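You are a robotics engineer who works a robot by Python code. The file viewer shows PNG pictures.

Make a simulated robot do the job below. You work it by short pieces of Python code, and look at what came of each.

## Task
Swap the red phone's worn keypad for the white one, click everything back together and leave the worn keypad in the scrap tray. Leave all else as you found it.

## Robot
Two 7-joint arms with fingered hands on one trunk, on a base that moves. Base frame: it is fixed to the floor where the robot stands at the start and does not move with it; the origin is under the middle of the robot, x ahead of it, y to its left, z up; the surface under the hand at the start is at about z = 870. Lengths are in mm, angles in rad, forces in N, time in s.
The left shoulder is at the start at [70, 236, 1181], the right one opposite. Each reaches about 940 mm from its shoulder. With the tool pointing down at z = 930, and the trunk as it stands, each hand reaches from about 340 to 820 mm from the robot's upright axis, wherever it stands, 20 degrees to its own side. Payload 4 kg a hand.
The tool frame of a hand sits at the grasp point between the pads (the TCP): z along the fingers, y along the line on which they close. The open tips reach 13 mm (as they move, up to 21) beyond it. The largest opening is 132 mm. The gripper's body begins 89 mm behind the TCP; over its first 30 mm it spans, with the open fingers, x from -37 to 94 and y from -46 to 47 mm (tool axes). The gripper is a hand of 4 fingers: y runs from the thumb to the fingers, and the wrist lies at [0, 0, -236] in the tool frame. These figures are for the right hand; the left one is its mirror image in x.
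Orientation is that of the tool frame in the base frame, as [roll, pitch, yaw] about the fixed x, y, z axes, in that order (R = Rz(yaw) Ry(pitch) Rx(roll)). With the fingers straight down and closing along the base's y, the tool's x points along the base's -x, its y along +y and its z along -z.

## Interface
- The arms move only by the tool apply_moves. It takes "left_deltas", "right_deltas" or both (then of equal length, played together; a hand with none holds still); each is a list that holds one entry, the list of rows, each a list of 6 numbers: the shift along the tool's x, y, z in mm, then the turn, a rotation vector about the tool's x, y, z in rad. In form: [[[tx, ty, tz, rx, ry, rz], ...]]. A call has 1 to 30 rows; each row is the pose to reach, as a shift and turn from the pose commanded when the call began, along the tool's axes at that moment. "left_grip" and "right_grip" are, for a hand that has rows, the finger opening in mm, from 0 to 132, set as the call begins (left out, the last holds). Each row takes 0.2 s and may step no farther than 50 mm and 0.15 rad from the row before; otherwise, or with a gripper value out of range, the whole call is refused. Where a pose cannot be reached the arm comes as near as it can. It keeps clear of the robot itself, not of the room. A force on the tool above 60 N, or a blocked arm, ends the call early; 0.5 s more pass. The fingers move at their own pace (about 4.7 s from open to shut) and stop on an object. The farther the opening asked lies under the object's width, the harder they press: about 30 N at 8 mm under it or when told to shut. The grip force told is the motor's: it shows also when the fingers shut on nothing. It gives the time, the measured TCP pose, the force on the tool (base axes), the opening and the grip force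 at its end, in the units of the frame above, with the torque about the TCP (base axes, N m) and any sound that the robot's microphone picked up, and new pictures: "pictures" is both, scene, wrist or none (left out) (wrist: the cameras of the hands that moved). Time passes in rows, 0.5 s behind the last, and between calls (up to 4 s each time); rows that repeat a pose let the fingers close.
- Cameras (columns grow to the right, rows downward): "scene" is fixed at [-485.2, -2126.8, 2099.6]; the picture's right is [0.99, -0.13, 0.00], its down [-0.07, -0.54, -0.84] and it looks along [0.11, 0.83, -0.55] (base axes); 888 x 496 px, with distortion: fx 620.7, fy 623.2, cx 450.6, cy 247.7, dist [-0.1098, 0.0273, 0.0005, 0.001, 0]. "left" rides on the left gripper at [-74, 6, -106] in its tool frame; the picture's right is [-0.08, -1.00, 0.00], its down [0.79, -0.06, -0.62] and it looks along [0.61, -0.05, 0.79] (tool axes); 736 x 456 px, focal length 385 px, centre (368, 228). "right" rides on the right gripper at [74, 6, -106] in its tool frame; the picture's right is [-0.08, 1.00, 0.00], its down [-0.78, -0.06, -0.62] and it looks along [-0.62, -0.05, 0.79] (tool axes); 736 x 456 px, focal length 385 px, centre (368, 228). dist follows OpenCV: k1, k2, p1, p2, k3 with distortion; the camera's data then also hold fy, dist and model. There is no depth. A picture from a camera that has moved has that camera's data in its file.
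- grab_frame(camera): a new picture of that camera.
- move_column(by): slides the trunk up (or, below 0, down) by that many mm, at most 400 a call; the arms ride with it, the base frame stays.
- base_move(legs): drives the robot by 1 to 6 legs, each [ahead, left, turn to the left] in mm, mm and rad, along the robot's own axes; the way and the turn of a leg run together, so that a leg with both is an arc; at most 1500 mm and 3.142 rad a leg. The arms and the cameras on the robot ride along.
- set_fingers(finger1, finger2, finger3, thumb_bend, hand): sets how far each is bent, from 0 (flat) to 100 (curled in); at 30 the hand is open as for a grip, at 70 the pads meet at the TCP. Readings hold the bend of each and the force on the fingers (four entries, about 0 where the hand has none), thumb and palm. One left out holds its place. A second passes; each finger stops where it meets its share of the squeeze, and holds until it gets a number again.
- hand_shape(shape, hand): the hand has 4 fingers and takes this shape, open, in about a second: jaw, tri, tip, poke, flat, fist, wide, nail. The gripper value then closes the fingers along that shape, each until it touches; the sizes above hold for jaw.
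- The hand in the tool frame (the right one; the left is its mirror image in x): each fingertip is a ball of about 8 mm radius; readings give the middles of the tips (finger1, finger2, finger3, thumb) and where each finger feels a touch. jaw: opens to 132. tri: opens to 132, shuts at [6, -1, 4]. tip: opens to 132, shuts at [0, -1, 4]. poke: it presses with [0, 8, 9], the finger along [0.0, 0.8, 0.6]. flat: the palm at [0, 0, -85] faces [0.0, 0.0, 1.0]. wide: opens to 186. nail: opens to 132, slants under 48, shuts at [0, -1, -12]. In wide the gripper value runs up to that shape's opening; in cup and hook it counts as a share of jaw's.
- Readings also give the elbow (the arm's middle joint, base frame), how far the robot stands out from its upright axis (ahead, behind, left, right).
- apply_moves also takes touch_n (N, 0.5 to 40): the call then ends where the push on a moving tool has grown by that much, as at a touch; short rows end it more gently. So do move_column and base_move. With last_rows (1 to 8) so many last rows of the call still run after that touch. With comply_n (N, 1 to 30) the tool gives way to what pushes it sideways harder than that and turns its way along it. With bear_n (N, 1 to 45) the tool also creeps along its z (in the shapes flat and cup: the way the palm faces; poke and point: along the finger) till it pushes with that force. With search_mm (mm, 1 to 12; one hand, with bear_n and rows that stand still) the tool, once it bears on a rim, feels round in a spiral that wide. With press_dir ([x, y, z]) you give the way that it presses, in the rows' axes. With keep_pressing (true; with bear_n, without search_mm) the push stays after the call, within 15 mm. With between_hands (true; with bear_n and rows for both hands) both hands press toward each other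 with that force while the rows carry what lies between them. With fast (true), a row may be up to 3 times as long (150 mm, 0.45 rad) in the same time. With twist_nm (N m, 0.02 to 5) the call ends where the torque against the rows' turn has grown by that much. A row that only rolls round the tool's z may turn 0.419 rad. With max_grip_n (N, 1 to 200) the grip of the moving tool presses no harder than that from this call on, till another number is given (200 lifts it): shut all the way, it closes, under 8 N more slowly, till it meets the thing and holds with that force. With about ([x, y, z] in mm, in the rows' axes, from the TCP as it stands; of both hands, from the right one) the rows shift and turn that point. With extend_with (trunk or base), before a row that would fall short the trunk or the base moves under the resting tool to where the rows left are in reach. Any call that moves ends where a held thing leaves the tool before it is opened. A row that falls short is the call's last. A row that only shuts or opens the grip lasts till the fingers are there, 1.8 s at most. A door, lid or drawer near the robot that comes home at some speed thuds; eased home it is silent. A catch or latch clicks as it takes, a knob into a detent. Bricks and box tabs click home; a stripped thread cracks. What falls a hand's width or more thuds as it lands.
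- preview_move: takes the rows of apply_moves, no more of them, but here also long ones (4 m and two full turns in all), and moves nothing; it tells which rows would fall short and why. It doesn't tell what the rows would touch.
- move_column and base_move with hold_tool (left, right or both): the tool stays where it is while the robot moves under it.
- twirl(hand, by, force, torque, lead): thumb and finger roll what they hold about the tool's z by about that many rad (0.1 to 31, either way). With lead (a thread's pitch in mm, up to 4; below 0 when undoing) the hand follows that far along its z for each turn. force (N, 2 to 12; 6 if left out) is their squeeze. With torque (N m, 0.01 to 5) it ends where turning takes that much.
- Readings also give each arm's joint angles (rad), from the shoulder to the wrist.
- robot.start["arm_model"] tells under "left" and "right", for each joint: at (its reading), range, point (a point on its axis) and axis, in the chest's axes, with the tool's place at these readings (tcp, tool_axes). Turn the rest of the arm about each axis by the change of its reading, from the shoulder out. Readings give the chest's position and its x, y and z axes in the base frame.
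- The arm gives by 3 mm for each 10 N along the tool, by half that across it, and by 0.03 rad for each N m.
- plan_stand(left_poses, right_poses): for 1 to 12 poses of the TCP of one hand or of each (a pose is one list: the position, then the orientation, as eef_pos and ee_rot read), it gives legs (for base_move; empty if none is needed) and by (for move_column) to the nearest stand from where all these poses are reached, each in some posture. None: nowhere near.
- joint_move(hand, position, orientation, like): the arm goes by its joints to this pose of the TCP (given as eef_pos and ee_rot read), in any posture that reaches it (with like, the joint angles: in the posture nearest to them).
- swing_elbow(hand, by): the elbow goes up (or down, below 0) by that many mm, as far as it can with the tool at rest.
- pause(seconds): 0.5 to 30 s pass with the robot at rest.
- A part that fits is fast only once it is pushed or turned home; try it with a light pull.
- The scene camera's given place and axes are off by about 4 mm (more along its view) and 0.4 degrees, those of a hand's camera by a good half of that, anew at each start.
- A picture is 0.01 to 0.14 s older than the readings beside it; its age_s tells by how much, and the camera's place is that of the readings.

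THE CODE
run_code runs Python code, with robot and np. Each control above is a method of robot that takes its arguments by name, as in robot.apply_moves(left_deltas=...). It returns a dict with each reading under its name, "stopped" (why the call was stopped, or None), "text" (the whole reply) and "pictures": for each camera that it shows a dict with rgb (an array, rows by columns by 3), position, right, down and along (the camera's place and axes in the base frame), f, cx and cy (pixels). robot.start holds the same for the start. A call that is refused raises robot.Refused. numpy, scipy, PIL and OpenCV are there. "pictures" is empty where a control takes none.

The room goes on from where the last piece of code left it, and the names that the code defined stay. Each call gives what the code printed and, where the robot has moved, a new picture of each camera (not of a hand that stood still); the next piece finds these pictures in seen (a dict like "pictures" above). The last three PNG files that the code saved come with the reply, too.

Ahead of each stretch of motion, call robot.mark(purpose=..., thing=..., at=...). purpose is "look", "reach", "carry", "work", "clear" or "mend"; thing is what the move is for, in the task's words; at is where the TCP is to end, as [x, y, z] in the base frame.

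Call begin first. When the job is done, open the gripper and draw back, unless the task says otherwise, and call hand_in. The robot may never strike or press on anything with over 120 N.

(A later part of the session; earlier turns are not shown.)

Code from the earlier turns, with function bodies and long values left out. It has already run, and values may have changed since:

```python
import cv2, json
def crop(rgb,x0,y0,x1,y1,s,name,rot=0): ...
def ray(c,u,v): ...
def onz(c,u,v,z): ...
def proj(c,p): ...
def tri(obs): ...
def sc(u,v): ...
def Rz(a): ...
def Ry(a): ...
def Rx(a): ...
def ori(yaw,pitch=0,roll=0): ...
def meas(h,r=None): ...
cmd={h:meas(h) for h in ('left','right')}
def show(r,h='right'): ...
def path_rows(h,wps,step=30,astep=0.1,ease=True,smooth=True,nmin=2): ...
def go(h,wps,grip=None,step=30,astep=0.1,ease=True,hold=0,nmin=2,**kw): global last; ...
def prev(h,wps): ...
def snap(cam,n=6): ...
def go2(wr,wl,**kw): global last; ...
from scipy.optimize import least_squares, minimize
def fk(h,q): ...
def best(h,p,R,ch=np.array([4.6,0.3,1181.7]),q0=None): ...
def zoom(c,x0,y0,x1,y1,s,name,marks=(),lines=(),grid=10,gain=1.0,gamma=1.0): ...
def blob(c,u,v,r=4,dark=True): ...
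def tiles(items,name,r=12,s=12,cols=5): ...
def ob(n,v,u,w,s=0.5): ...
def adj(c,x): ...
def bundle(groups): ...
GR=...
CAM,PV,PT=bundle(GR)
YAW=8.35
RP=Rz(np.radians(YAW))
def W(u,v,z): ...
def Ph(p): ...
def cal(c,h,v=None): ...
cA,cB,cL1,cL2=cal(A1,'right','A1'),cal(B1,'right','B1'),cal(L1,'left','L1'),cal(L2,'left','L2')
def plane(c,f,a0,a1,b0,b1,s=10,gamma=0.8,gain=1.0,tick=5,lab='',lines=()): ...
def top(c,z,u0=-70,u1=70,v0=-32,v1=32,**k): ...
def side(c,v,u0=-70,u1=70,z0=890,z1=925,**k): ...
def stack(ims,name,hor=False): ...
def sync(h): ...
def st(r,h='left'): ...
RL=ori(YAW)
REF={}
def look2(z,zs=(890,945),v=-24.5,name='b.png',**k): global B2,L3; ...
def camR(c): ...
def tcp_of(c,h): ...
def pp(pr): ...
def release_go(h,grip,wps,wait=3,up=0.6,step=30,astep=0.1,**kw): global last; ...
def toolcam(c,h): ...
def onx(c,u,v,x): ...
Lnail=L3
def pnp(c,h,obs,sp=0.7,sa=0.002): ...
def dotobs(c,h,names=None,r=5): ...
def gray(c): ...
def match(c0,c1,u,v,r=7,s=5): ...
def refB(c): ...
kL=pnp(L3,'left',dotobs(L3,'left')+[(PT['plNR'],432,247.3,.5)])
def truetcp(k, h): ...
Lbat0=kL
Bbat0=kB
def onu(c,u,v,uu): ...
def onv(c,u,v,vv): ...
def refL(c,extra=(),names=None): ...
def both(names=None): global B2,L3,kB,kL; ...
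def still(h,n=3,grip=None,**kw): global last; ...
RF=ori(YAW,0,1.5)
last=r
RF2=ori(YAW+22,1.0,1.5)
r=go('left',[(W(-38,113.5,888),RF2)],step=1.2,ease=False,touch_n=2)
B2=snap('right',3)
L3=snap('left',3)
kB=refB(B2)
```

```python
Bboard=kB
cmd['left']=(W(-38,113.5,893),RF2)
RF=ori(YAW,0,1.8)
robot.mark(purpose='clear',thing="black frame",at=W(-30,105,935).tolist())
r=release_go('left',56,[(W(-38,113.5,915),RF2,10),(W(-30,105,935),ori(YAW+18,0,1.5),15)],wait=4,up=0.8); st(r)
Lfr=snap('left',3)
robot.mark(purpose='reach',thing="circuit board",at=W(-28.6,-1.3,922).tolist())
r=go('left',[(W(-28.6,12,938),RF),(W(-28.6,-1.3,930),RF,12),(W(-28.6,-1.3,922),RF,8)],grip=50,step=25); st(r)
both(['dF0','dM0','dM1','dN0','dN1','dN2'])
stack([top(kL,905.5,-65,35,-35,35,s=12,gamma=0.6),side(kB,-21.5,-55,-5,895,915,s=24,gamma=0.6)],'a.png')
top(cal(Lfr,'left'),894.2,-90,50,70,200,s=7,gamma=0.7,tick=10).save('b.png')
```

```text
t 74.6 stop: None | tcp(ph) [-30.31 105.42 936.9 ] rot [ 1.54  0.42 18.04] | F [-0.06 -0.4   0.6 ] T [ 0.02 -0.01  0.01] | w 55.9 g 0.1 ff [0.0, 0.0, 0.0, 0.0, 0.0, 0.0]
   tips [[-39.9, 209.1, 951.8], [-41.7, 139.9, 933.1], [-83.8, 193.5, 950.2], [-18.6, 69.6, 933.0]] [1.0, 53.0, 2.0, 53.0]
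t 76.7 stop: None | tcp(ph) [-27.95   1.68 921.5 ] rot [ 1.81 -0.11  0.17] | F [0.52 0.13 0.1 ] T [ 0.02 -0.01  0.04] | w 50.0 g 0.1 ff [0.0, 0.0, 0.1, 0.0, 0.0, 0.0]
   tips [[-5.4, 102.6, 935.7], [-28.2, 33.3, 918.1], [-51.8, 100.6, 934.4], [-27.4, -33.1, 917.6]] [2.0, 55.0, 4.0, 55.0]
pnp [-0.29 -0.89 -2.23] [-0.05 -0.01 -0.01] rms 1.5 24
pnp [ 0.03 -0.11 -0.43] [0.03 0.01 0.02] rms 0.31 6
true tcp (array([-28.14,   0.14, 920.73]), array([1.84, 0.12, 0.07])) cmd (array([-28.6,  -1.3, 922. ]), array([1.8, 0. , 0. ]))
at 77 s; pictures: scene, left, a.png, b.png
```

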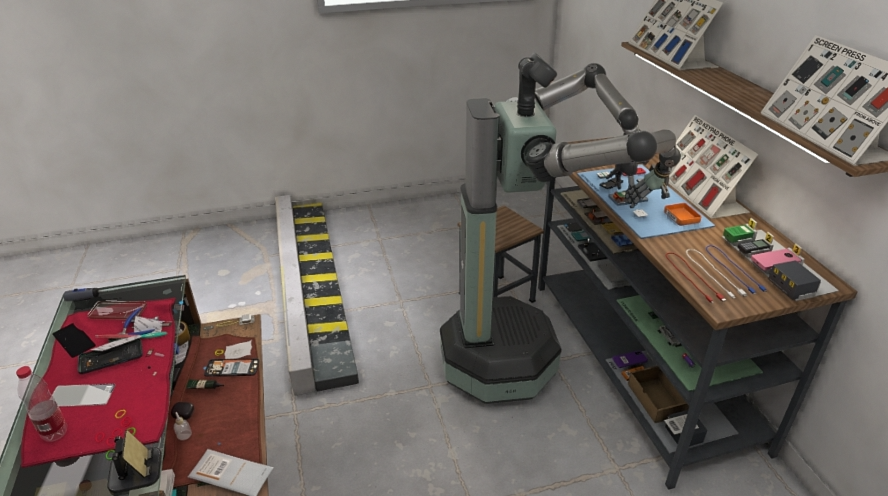

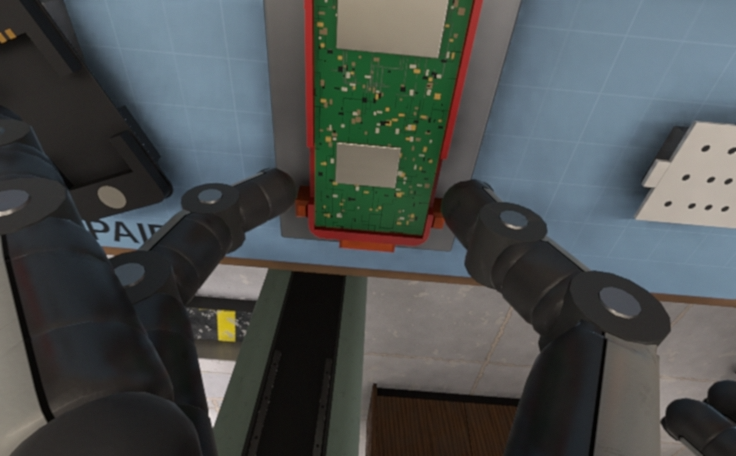

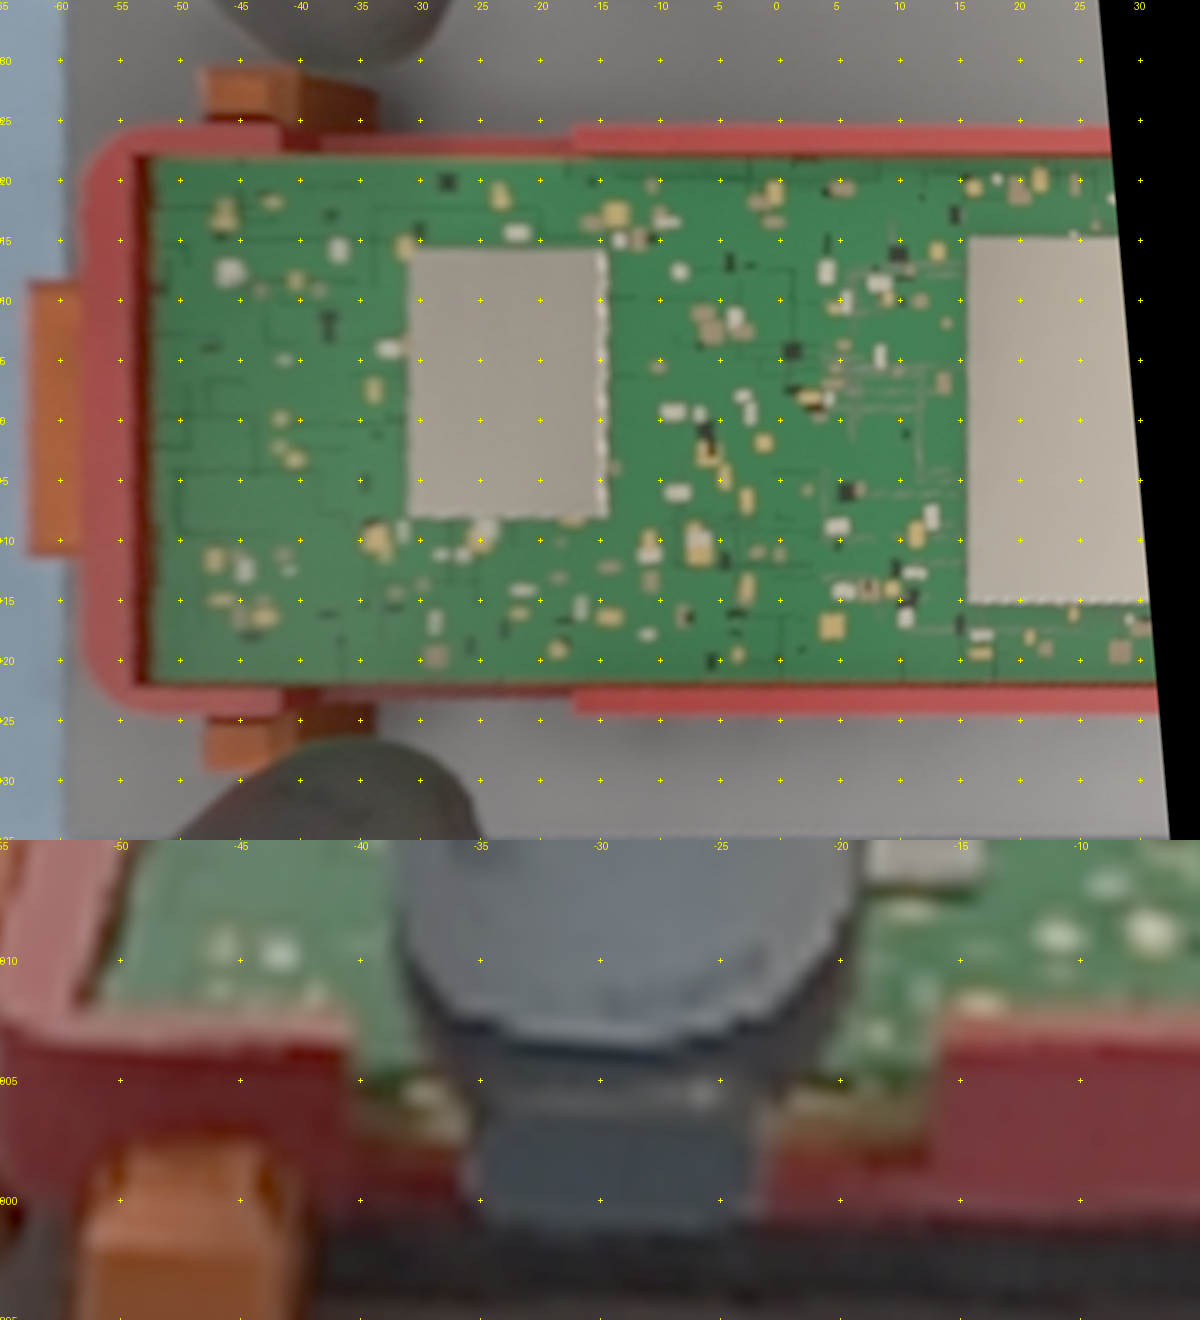

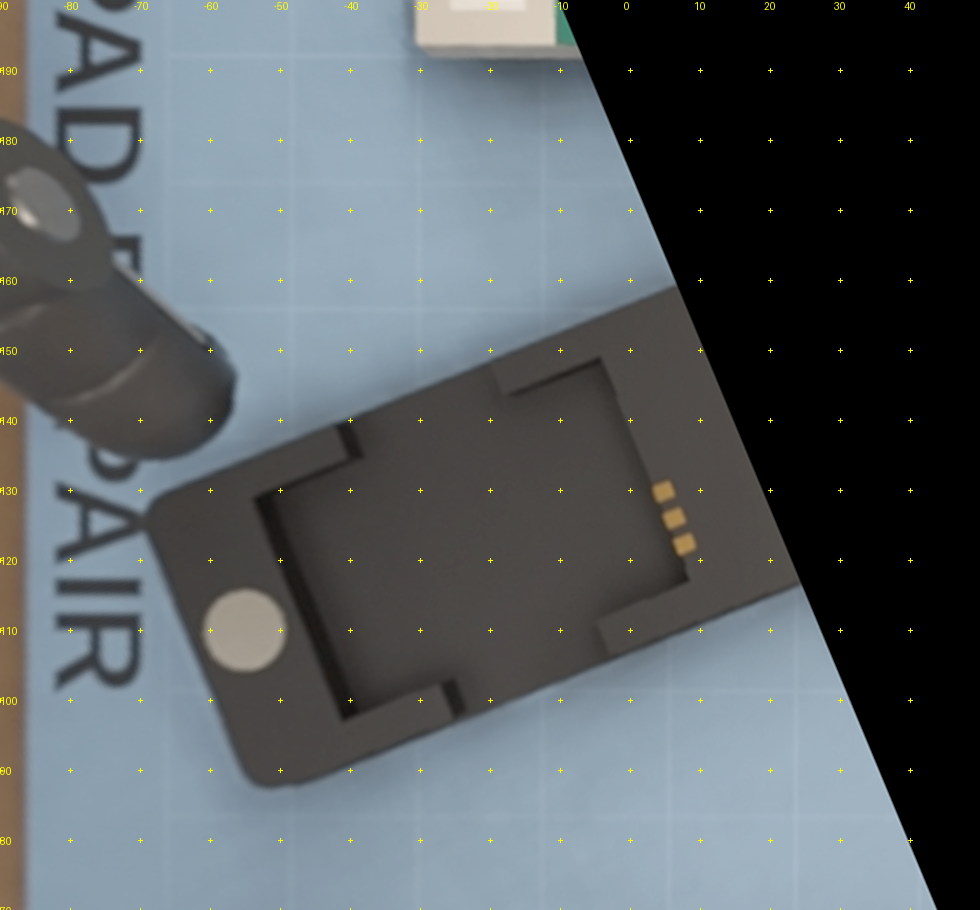

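```python
def profile_side(c,v,u0,u1,z0,z1,dz=0.2):
    ys,xs=np.mgrid[0:456,0:736]
    D=c['along']+((xs+.5-c['cx'])/c['f'])[...,None]*c['right']+((ys+.5-c['cy'])/c['f'])[...,None]*c['down']
    D=D@RP;o=Ph(c['position']);Q=o+D*((v-o[1])/D[...,1])[...,None]
    m=(Q[...,0]>u0)&(Q[...,0]<u1)
    return [(round(z,1),c['rgb'][m&(abs(Q[...,2]-z)<dz/2)].mean(0).round().astype(int).tolist()) for z in np.arange(z0,z1,dz) if (m&(abs(Q[...,2]-z)<dz/2)).any()]
def profile_top(c,z,u0,u1,v0,v1,dv=0.2,ax=1):
    ys,xs=np.mgrid[0:456,0:736]
    D=c['along']+((xs+.5-c['cx'])/c['f'])[...,None]*c['right']+((ys+.5-c['cy'])/c['f'])[...,None]*c['down']
    D=D@RP;o=Ph(c['position']);Q=o+D*((z-o[2])/D[...,2])[...,None]
    m=(Q[...,1-ax]>u0)&(Q[...,1-ax]<u1)
    return [(round(v,1),c['rgb'][m&(abs(Q[...,ax]-v)<dv/2)].mean(0).round().astype(int).tolist()) for v in np.arange(v0,v1,dv) if (m&(abs(Q[...,ax]-v)<dv/2)).any()]
def pr(p): print(' '.join('%.1f:%d,%d,%d'%(a,*b) for a,b in p))
pr(profile_side(Bboard,-21.8,-38,-18,899,907))
pr(profile_top(kL,905.3,-36,-19,20.5,25))
pr(profile_top(kL,905.3,-36,-19,-25,-20.5))
# board height from its printed pattern, both cameras
def arr(c,z,*a,s=4): return np.asarray(top(c,z,*a,s=s,tick=1000,gamma=1)).astype(np.float32).mean(2)
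for z in np.arange(904.5,906.6,0.25):
    a=cv2.GaussianBlur(arr(kL,z,-13,14,-14,18),(0,0),1,sigmaY=2)[12:,12:];b=arr(Bboard,z,-13,14,-14,18)[12:,12:]
    a-=cv2.GaussianBlur(a,(0,0),8);b-=cv2.GaussianBlur(b,(0,0),8)
    print(z,np.corrcoef(a.ravel(),b.ravel())[0,1].round(3),end='; ')
stack([top(cB,892.2,-50,5,-168,-105,s=12),top(cA,892.2,-50,5,-168,-105,s=12)],'a.png',True)
zoom(Lnail,570,120,736,235,8,'b.png',gamma=0.6)
# ball overlay
p,R=truetcp(kL,'left')
def circ(c,ctr,r):
    d=ctr-c['position'];d/=np.linalg.norm(d);a=np.cross(d,[0,0,1]);a/=np.linalg.norm(a);b=np.cross(d,a)
    return [ctr+r*(a*np.cos(t)+b*np.sin(t)) for t in np.linspace(0,2*np.pi,40)]
f=last['left_fingertips'];print(f)
zoom(kL,240,150,520,250,6,'c.png',gamma=0.5,lines=[circ(kL,p+R@np.array([0.6,33.6,4.7-1.9]),8),circ(kL,p+R@np.array([0.6,-32.8,3.0-1.9]),9.6)])
```

```text
899.0:29,8,9 899.2:32,9,10 899.4:40,12,13 899.6:49,17,18 899.8:64,23,24 900.0:68,25,26 900.2:70,25,25 900.4:70,21,21 900.6:74,20,19 900.8:75,20,19 901.0:73,21,19 901.2:76,21,18 901.4:82,24,19 901.6:78,23,17 901.8:65,19,10 902.0:75,26,16 902.2:82,32,20 902.4:76,34,18 902.6:76,42,24 902.8:88,52,33 903.0:98,65,43 903.2:100,73,49 903.4:94,70,45 903.6:87,65,39 903.8:92,73,45 904.0:95,80,51 904.2:99,87,59 904.4:99,90,62 904.6:84,81,51 904.8:66,68,39 905.0:34,41,13 905.2:30,42,12 905.4:30,50,19 905.6:33,58,28 905.8:47,70,39 906.0:46,78,44 906.2:39,79,46 906.4:38,78,46 906.6:79,105,71 906.8:36,81,45
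20.5:29,74,39 20.9:32,76,40 21.3:43,74,39 21.7:66,70,41 21.9:94,56,36 22.1:73,49,31 22.3:95,35,25 22.5:72,28,19 22.7:96,28,24 22.9:72,22,18 23.1:91,29,26 23.3:89,37,35 23.5:81,31,29 23.7:82,48,46 23.9:60,29,27 24.1:66,50,48 24.3:40,24,21 24.5:57,51,50 24.7:37,27,24 24.9:52,49,48
-25.0:62,56,55 -24.8:61,55,54 -24.6:63,58,56 -24.4:61,54,53 -24.2:61,53,52 -24.0:64,56,55 -23.8:64,52,50 -23.6:66,50,49 -23.4:62,41,40 -23.2:62,36,35 -23.0:59,29,27 -22.8:58,26,24 -22.6:58,26,22 -22.4:57,28,22 -22.2:56,34,24 -22.0:55,43,29 -21.8:52,52,33 -21.6:49,61,38 -21.4:44,65,39 -21.2:40,68,40 -21.0:37,69,40 -20.8:36,71,40 -20.6:38,72,42
904.5 -0.108; 904.75 0.111; 905.0 0.445; 905.25 0.76; 905.5 0.906; 905.75 0.804; 906.0 0.508; 906.25 0.17; 906.5 -0.078; [[-22.9, 101.3, -11.0], [0.2, 31.5, 4.4], [23.5, 99.3, -9.8], [-0.4, -34.9, 2.8]]
at 77 s; pictures: a.png, b.png, c.png
```

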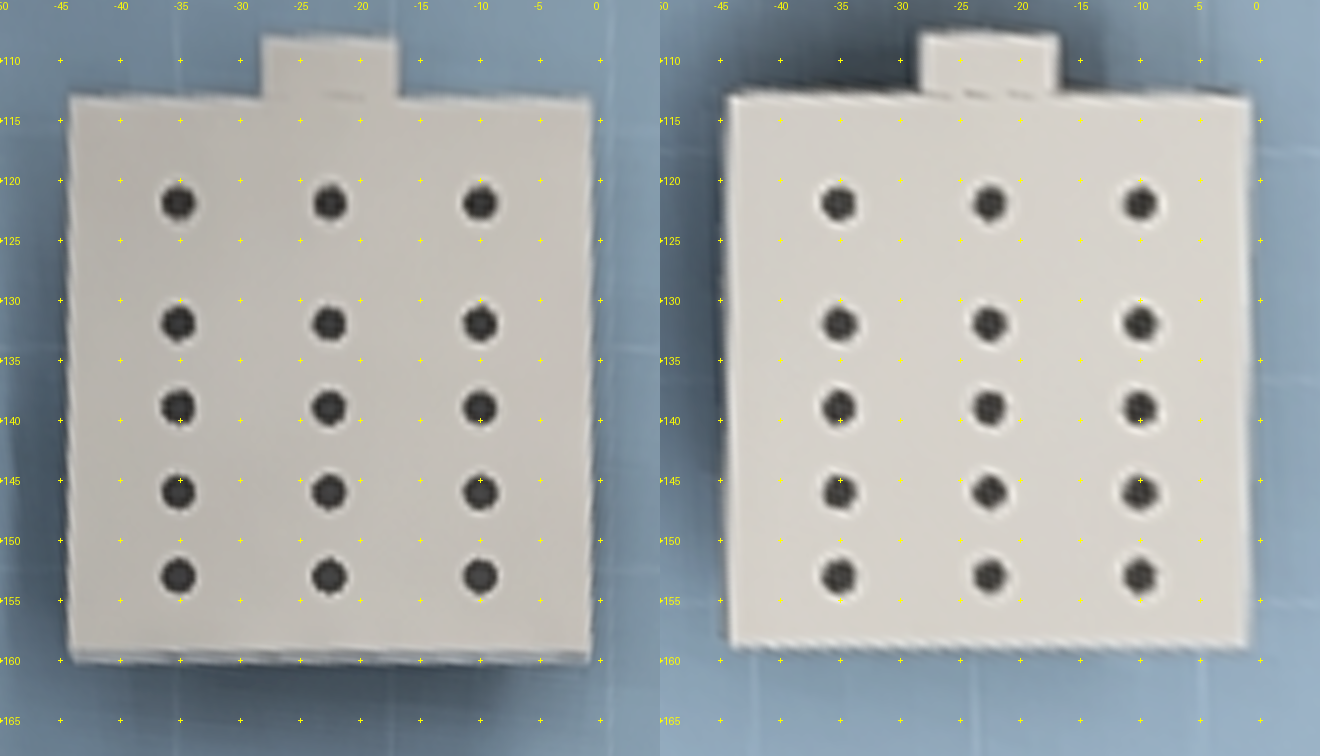

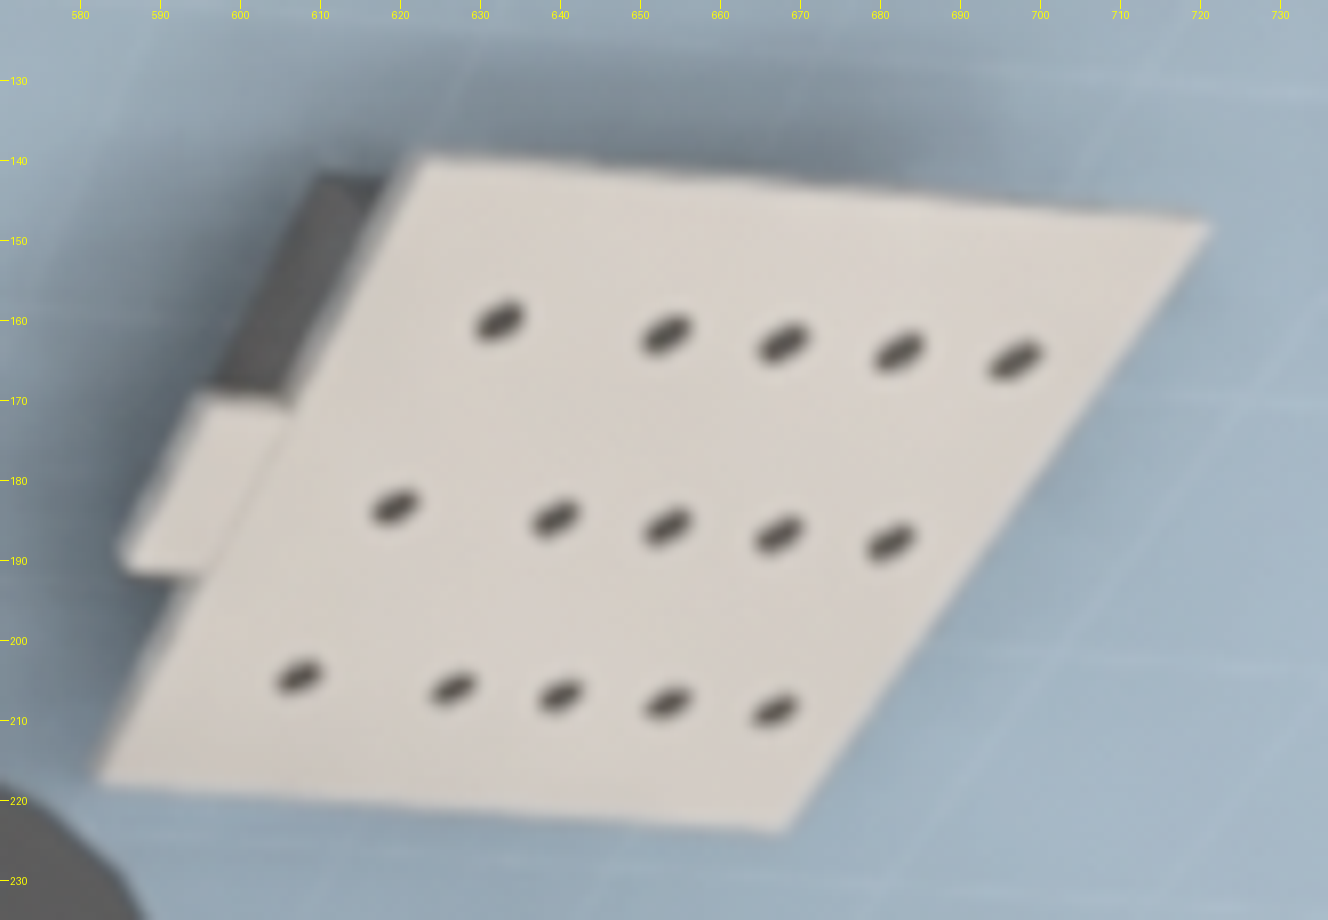

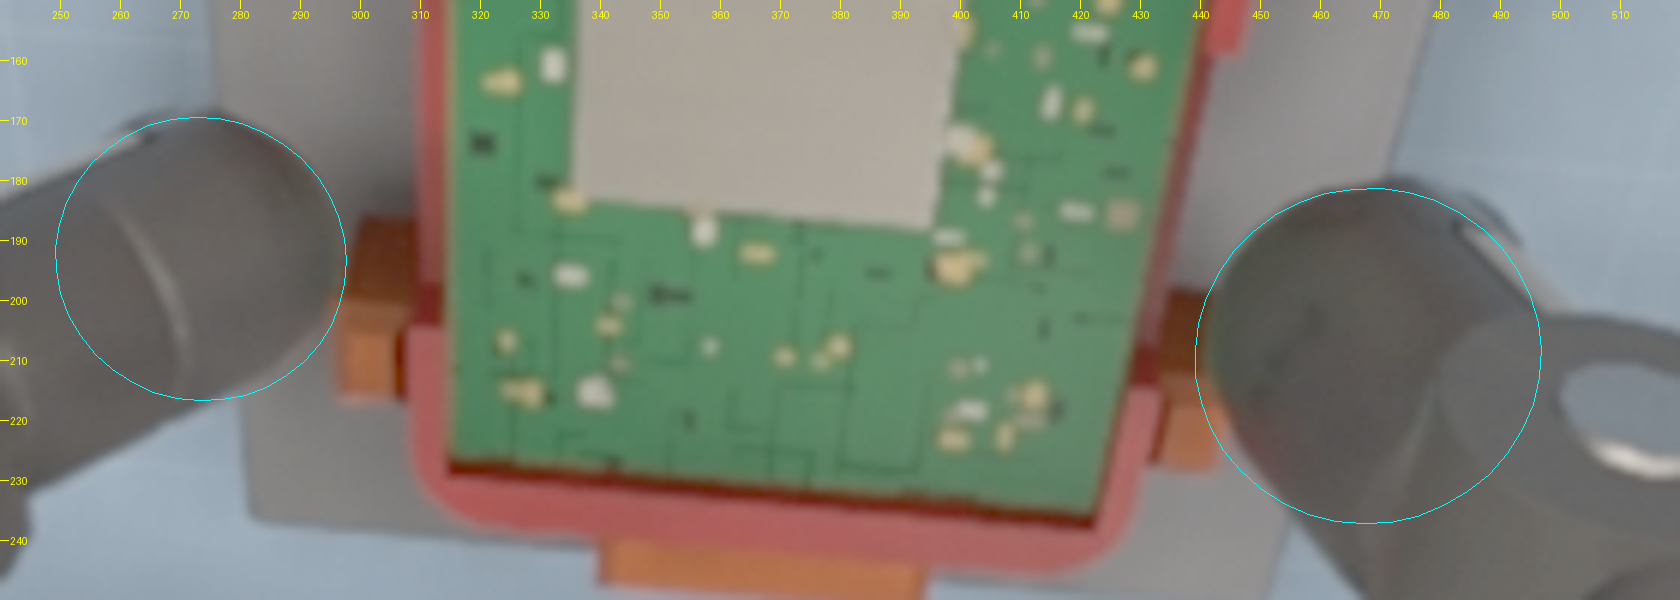

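```python
from scipy.ndimage import map_coordinates, gaussian_filter1d
def projN(c,Pw):
    Q=Pw-c['position'];z=Q@c['along']
    return np.stack([c['cx']+c['f']*(Q@c['right'])/z,c['cy']+c['f']*(Q@c['down'])/z],-1)
def edgepts(c,a,b,n=25,s=3.5,thr=2.0):
    Pw=np.array([W(*(np.array(a)+(np.array(b)-np.array(a))*t)) for t in np.linspace(0,1,n)])
    q=projN(c,Pw);t=q[-1]-q[0];t/=np.linalg.norm(t);nr=np.array([-t[1],t[0]])
    im=c['rgb'].astype(float);out=[];ss=np.arange(-s-1,s+1.01,0.1)
    for p3,p in zip(Pw,q):
        if not(7<p[0]<729 and 7<p[1]<449): continue
        xy=p+ss[:,None,None]*nr+np.arange(-2,2.1,1)[None,:,None]*t-.5
        prof=np.stack([map_coordinates(im[...,k],[xy[...,1],xy[...,0]],order=1).mean(1) for k in range(3)],-1)
        g=np.linalg.norm(gaussian_filter1d(prof,6,axis=0,order=1),axis=1)*10
        i=10+g[10:-10].argmax()
        if g[i]>thr and 10<i<len(g)-11: out.append((p3,p+ss[i]*nr,nr))
    return out
LINES=[((-68,39.8,891.0),(68,39.8,891.0)),((-68,-39.8,891.0),(68,-39.8,891.0)),((-71.6,-38,891.0),(-71.6,38,891.0))]
nl,nr_=Ph(PT['matNL']),Ph(PT['matNR']);print(nl,nr_,[Ph(PT[k]) for k in('plNL','plNR','plFL','plFR')])
LINES.append((nl+(nr_-nl)*0.2,nl+(nr_-nl)*0.85))
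def fitcam(c,h,lines,pts=(),k=None,quiet=False,sp=0.7,sa=0.0015):
    k=k or cal(c,h);x=np.zeros(6)
    for s_ in (4.5,2.0):
        kk=adj(k,x);E=[e for a,b in lines for e in edgepts(kk,a,b,40,s_)]
        P3=np.array([e[0] for e in E]);q=np.array([e[1] for e in E]);N=np.array([e[2] for e in E])
        def f(x):
            kk=adj(k,x)
            r=np.concatenate([((projN(kk,P3)-q)*N).sum(1)/0.4]+[(proj(kk,p)-[u,v])/s for p,u,v,s in pts])
            r=np.sign(r)*np.sqrt(np.log1p(r**2))
            return np.r_[r,x/[sp,sp,sp,sa,sa,sa]]
        s=least_squares(f,x,x_scale=[1,1,1,.002,.002,.002]);x=s.x
    if not quiet: print('fit',x[:3],np.degrees(x[3:]),'inl',(abs(s.fun[:-6])<1).sum(),'/',len(s.fun)-6)
    return adj(k,x)
def dots_k(k):
    o=[]
    for n in PT:
        if GR[0](n):
            q=proj(k,PT[n])
            if 8<q[0]<728 and 8<q[1]<448: o.append((PT[n],*blob(k,*q,5.5),.3))
    return o
for n,k in [('cL2',cL2),('Lbat0',Lbat0),('bat',REF['bat']['L']),('frame',REF['frame']['L']),('now',kL)]:
    k2=fitcam(None,'left',LINES,dots_k(k),k=k);print(n,pp(truetcp(k,'left')),pp(truetcp(k2,'left')))
def pnp(c,h,obs,sp=1.0,sa=0.002):
    k=cal(c,h)
    f=lambda x:np.concatenate([(proj(adj(k,x),p)-[u,v])/s for p,u,v,s in obs]+[x/[sp,sp,sp,sa,sa,sa]])
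    s=least_squares(f,np.zeros(6),x_scale=[1,1,1,.002,.002,.002])
    s=least_squares(f,s.x,x_scale=[1,1,1,.002,.002,.002],loss='cauchy')
    return adj(k,s.x)
pr(profile_side(Bbat0,-24.1,-38,-26,900,915.5,0.25))
pr(profile_side(Bbat0,-17,-22,-3,908,915.5,0.25))
pr(profile_side(Bbat0,-24.1,5,40,899,902,0.25))
pr(profile_side(Bboard,-24.1,5,40,899,902,0.25))
pr(profile_side(Bboard,-24.1,5,40,906.5,910,0.25))
```

```text
[-99.67 281.12 877.53] [-101.11 -282.38  877.52] [array([-71.39,  39.71, 891.19]), array([-71.61, -39.65, 891.18]), array([ 71.47,  39.76, 891.19]), array([ 71.78, -39.82, 891.22])]
fit [ 0.97  0.15 -0.11] [ 0.04 -0.18 -0.  ] inl 123 / 143
cL2 (array([ 19.27,  -0.58, 985.55]), array([-0.07, -0.03,  0.  ])) (array([ 19.33,  -1.14, 985.68]), array([ 0.07, -0.06, -0.11]))
fit [ 1.06 -0.11 -0.01] [ 0.02 -0.21  0.06] inl 103 / 137
Lbat0 (array([ -7.62,  -0.84, 945.32]), array([0.02, 0.08, 0.03])) (array([ -7.45,  -1.42, 945.23]), array([ 0.15,  0.07, -0.15]))
fit [ 0.24 -0.02  0.76] [0.04 0.09 0.05] inl 86 / 108
bat (array([-10.79,   0.46, 904.1 ]), array([-0.02,  0.23, -0.06])) (array([-11.14,  -0.01, 903.44]), array([-0.11,  0.18, -0.04]))
fit [-0.   -0.26  0.08] [-0.04  0.02  0.07] inl 66 / 97
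frame (array([-28.73,  -0.92, 908.25]), array([ 1.46,  0.23, -0.07])) (array([-28.65,  -0.96, 908.08]), array([ 1.4 ,  0.26, -0.11]))
fit [ 0.59 -0.21 -0.25] [ 0.04 -0.17  0.13] inl 82 / 120
now (array([-28.14,   0.14, 920.73]), array([1.84, 0.12, 0.07])) (array([-27.74,  -0.05, 920.74]), array([ 1.89,  0.09, -0.14]))
900.0:20,4,5 900.2:26,6,6 900.5:34,9,9 900.8:49,15,16 901.0:59,21,22 901.2:69,27,28 901.5:75,28,29 901.8:73,25,26 902.0:71,27,28 902.2:70,26,28 902.5:66,24,25 902.8:37,7,9 903.0:31,6,8 903.2:43,18,19 903.5:29,17,18 903.8:24,16,18 904.0:25,16,17 904.2:19,17,19 904.5:20,19,21 904.8:20,18,20 905.0:18,18,21 905.2:19,20,22 905.5:19,19,21 905.8:18,19,21 906.0:18,19,21 906.2:18,18,21 906.5:18,19,21 906.8:19,19,21 907.0:18,19,21 907.2:18,19,21 907.5:18,19,21 907.8:17,18,20 908.0:16,17,18 908.2:17,18,20 908.5:18,18,20 908.8:19,20,22 909.0:22,23,24 909.2:28,29,30 909.5:22,23,24 909.8:12,13,14 910.0:16,17,18 910.2:15,16,17 910.5:16,17,18 910.8:14,15,16 911.0:15,16,18 911.2:16,17,19 911.5:15,16,17 911.8:16,17,19 912.0:16,17,19 912.2:16,16,18 912.5:16,17,19 912.8:17,18,19 913.0:16,16,19 913.2:17,18,19 913.5:17,18,19 913.8:16,16,18 914.0:16,17,18 914.2:16,16,17 914.5:17,17,18 914.8:20,21,21 915.0:31,32,31 915.2:48,47,46
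908.0:31,30,28 908.2:29,27,26 908.5:29,27,25 908.8:28,27,24 909.0:29,27,25 909.2:33,31,27 909.5:45,42,38 909.8:58,56,51 910.0:80,77,71 910.2:92,89,83 910.5:84,81,75 910.8:87,83,76 911.0:89,85,78 911.2:84,80,74 911.5:89,85,78 911.8:92,88,82 912.0:84,79,73 912.2:87,83,76 912.5:91,88,80 912.8:81,78,70 913.0:84,79,71 913.2:89,90,81 913.5:90,92,82 913.8:127,121,111 914.0:86,101,89 914.2:125,135,122 914.5:194,188,176 914.8:110,134,119 915.0:140,154,139 915.2:195,187,173
899.0:15,12,12 899.2:16,10,10 899.5:18,10,10 899.8:19,8,8 900.0:26,7,8 900.2:34,9,10 900.5:41,11,12 900.8:54,18,19 901.0:74,28,30 901.2:79,30,32 901.5:80,27,29 901.8:85,26,28
899.0:16,13,13 899.2:16,11,12 899.5:18,10,11 899.8:20,9,10 900.0:24,9,9 900.2:32,8,9 900.5:39,11,12 900.8:52,17,18 901.0:68,25,26 901.2:80,31,33 901.5:79,27,29 901.8:80,24,26
906.5:86,21,23 906.8:86,21,22 907.0:87,19,20 907.2:89,20,20 907.5:89,21,20 907.8:102,33,31 908.0:122,53,49 908.2:127,64,58 908.5:125,70,61 908.8:123,72,62 909.0:111,76,60 909.2:98,78,59 909.5:84,68,51 909.8:84,81,59
at 77 s; pictures: none, as the robot has not moved
```

```python
Lboard0=kL
robot.mark(purpose='reach',thing="circuit board",at=W(-28.4,-1.9,900.4).tolist())
r=robot.hand_shape(shape='nail',hand='left'); last=r
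r=go('left',[(W(-28.4,-1.9,913),RL,0.55),(W(-28.4,-1.9,901),RL,3)],grip=42,ease=False); st(r)
def both(names=None):
    global B2,L3,kB,kL,kL2
    B2=snap('right',3);L3=snap('left',3);kB=refB(B2);kL=refL(L3,names=names)
    kL2=fitcam(None,'left',LINES,dots_k(kL),k=kL,quiet=True)
    print('true tcp',pp(truetcp(kL,'left')),pp(truetcp(kL2,'left'))[0],'cmd',pp(cmd['left']))
both()
stack([top(kL,905.3,-60,5,-40,40,s=12,gamma=0.5),side(kB,-22,-60,5,885,915,s=12,gamma=0.6)],'a.png')
```

```text
t 82.1 stop: None | tcp(ph) [-28.21   0.6  901.6 ] rot [0.09 0.34 0.05] | F [-0.67 -0.41  0.6 ] T [-0.01 -0.03  0.  ] | w 41.3 g 0.1 ff [0.0, 0.0, 0.0, 0.0, 0.1, 0.0]
   tips [[-5.4, 100.2, 911.6], [-28.3, 28.9, 913.6], [-51.6, 101.8, 912.3], [-28.3, -30.9, 913.5]] [2.0, 62.0, 2.0, 42.0]
true tcp (array([-28.27,  -0.19, 900.02]), array([ 0.01,  0.3 , -0.05])) [-28.44  -0.56 899.46] cmd (array([-28.4,  -1.9, 901. ]), array([0., 0., 0.]))
at 82 s; pictures: scene, left, a.png
```

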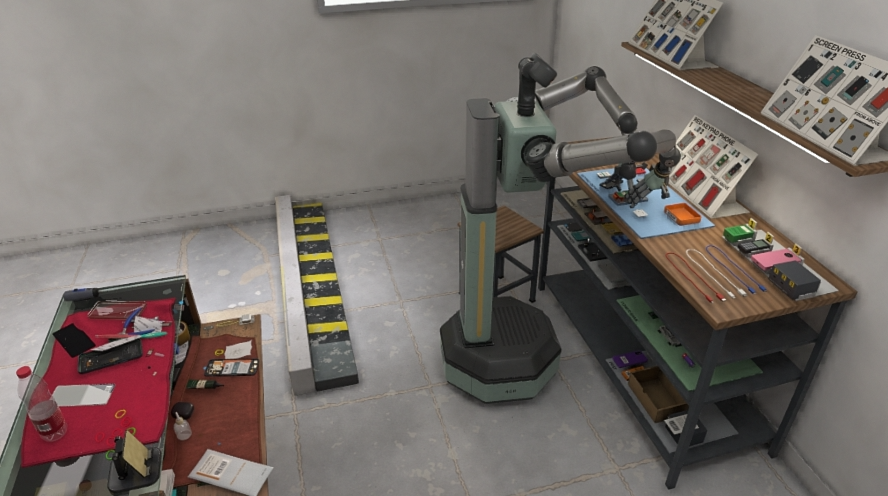

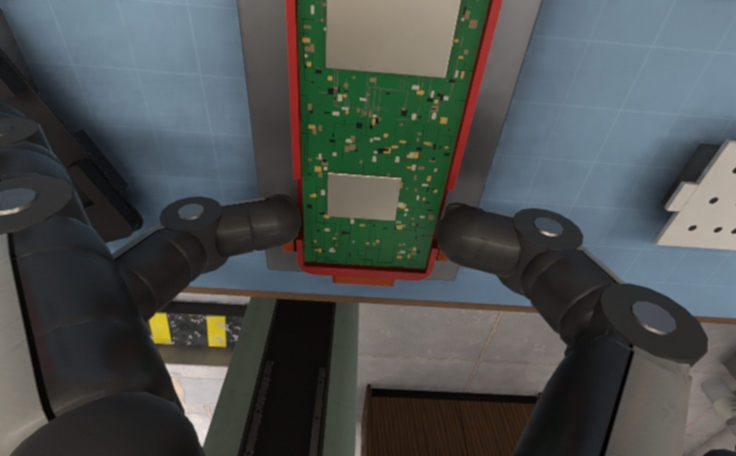

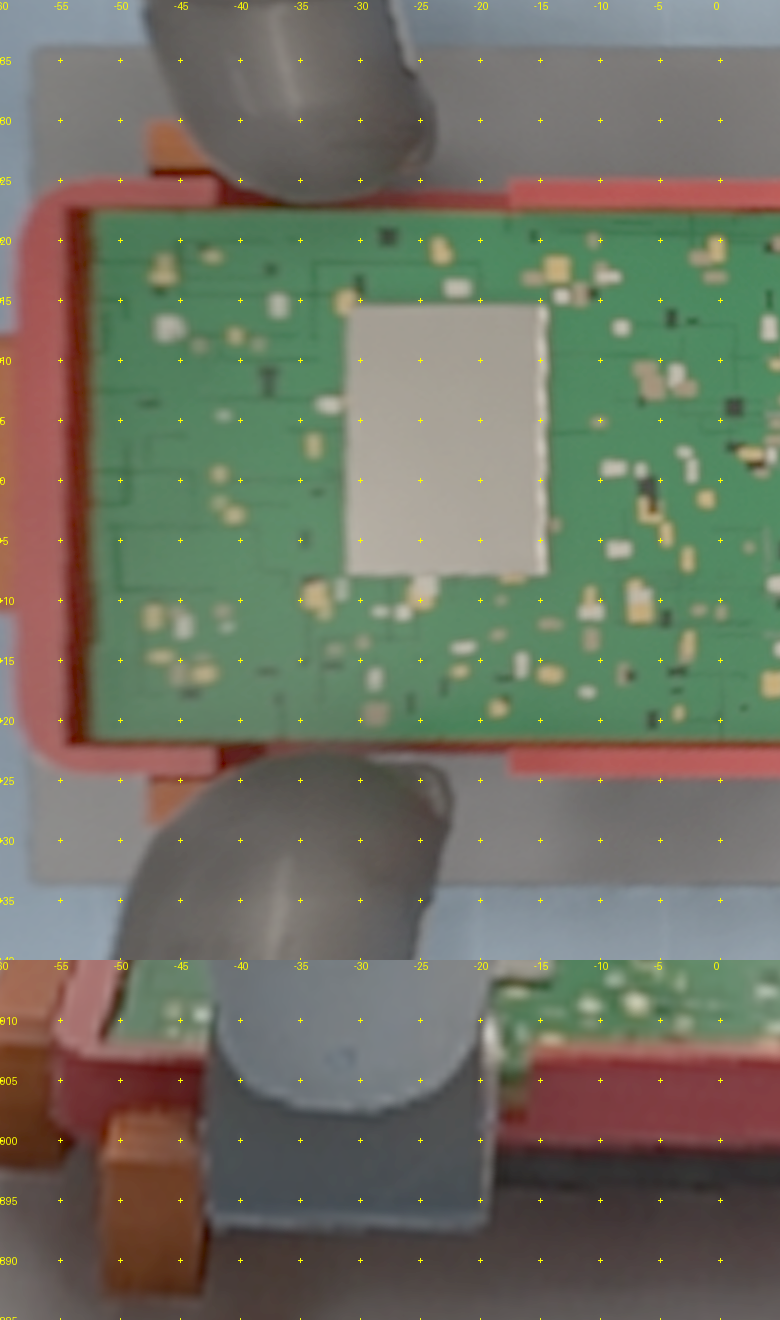

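```python
r=go('left',[(W(-28.4,-2.4,900.1),RL)])
r=still('left',5,grip=26,max_grip_n=7); st(r)
both()
stack([top(kL,905.3,-60,5,-40,40,s=12,gamma=0.5),side(kB,-22,-60,60,885,925,s=10,gamma=0.6)],'a.png')
```

```text
t 84.4 stop: None | tcp(ph) [-29.04  -0.89 900.8 ] rot [0.03 0.34 0.05] | F [0.63 0.82 0.9 ] T [ 0.02 -0.    0.  ] | w 35.7 g 7.2 ff [0.0, 6.4, 0.1, 0.1, 6.1, 0.0]
   tips [[-6.3, 82.6, 899.3], [-28.7, 25.2, 911.5], [-52.3, 85.8, 902.0], [-29.1, -28.9, 912.3]] [20.0, 64.0, 17.0, 46.0]
   + left_mean force [0.03, -0.09, 0.62]
   + left_touch [None, [0.4, 22.0, -3.2], None, [-1.2, -22.0, -2.5]]
   + right_mean force [-0.07, 0.2, 0.04]
true tcp (array([-28.42,  -0.73, 899.4 ]), array([-0.01,  0.34,  0.04])) [-28.58  -1.31 898.68] cmd (array([-28.4,  -2.4, 900.1]), array([0., 0., 0.]))
at 85 s; pictures: scene, left, a.png
```

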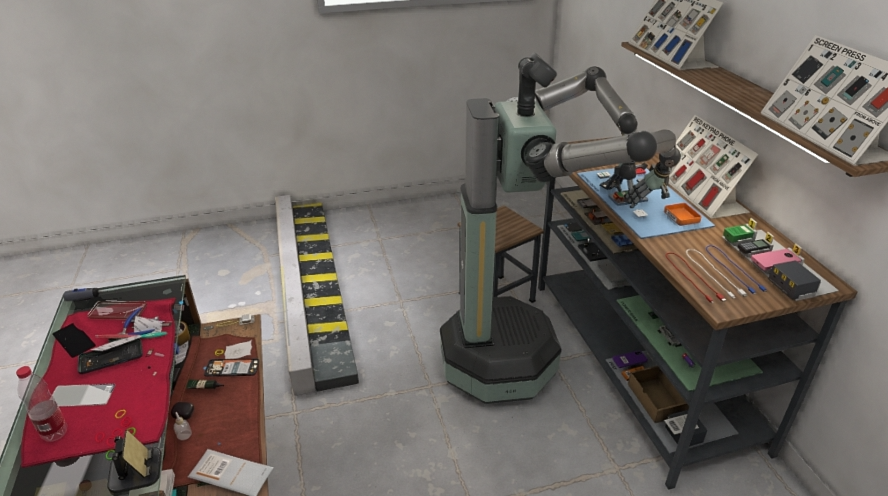

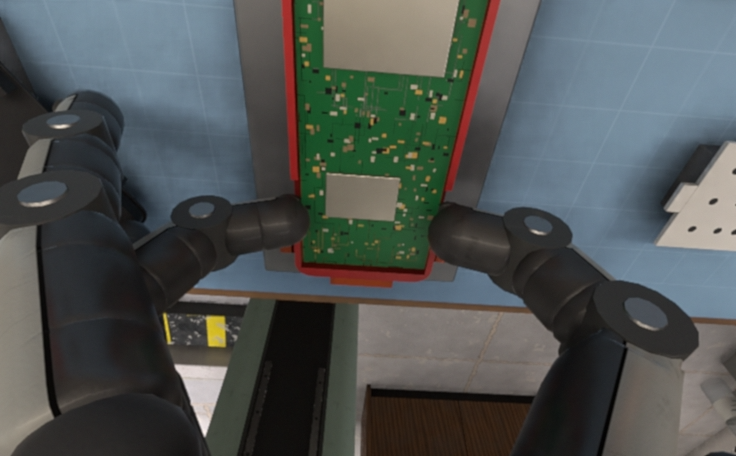

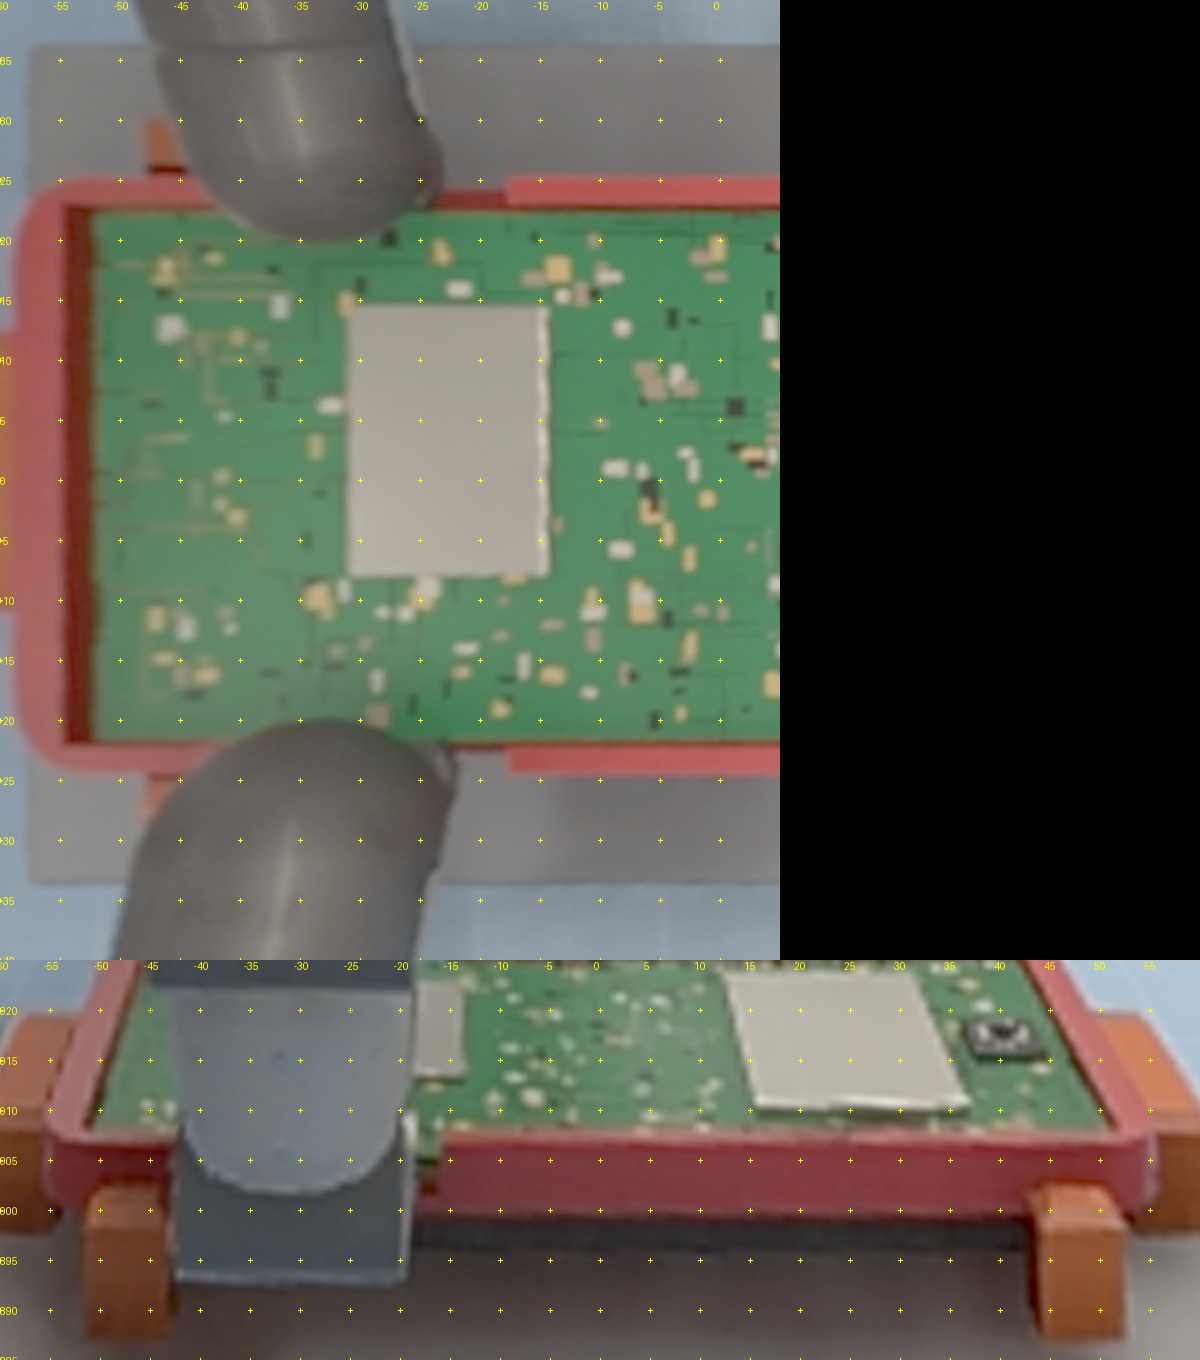

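```python
REF['board']=dict(L=kL,B=kB,r=last,pose=truetcp(kL,'left'),cmd=cmd['left'])
robot.mark(purpose='work',thing="circuit board",at=W(-28.4,-2.4,911).tolist())
r=go('left',[(W(-28.4,-2.4,911),RL)],step=1.6,ease=False,touch_n=12,max_grip_n=10); st(r)
both()
stack([top(kL,916,-60,35,-35,35,s=10,gamma=0.5),side(kB,-22,-60,60,890,935,s=10,gamma=0.6)],'a.png')
zoom(B2,280,200,480,330,7,'c.png',gamma=0.7)
```

```text
t 86.3 stop: None | tcp(ph) [-29.96  -0.96 911.  ] rot [0.09 0.34 0.05] | F [-0.39 -1.26 -0.6 ] T [-0.03  0.01  0.02] | w 35.3 g 10.4 ff [0.1, 8.0, 0.0, 0.0, 7.9, 0.0]
   tips [[-6.9, 80.8, 908.3], [-29.6, 25.1, 921.7], [-52.6, 80.8, 910.1], [-30.1, -29.0, 922.5]] [23.0, 64.0, 23.0, 46.0]
   + left_touch [None, [2.1, 22.3, -2.8], None, [-0.7, -21.9, -3.0]]
true tcp (array([-29.03,  -1.38, 909.83]), array([-0.  ,  0.3 , -0.06])) [-29.36  -1.81 909.17] cmd (array([-28.4,  -2.4, 911. ]), array([0., 0., 0.]))
at 86 s; pictures: scene, left, a.png, c.png
```

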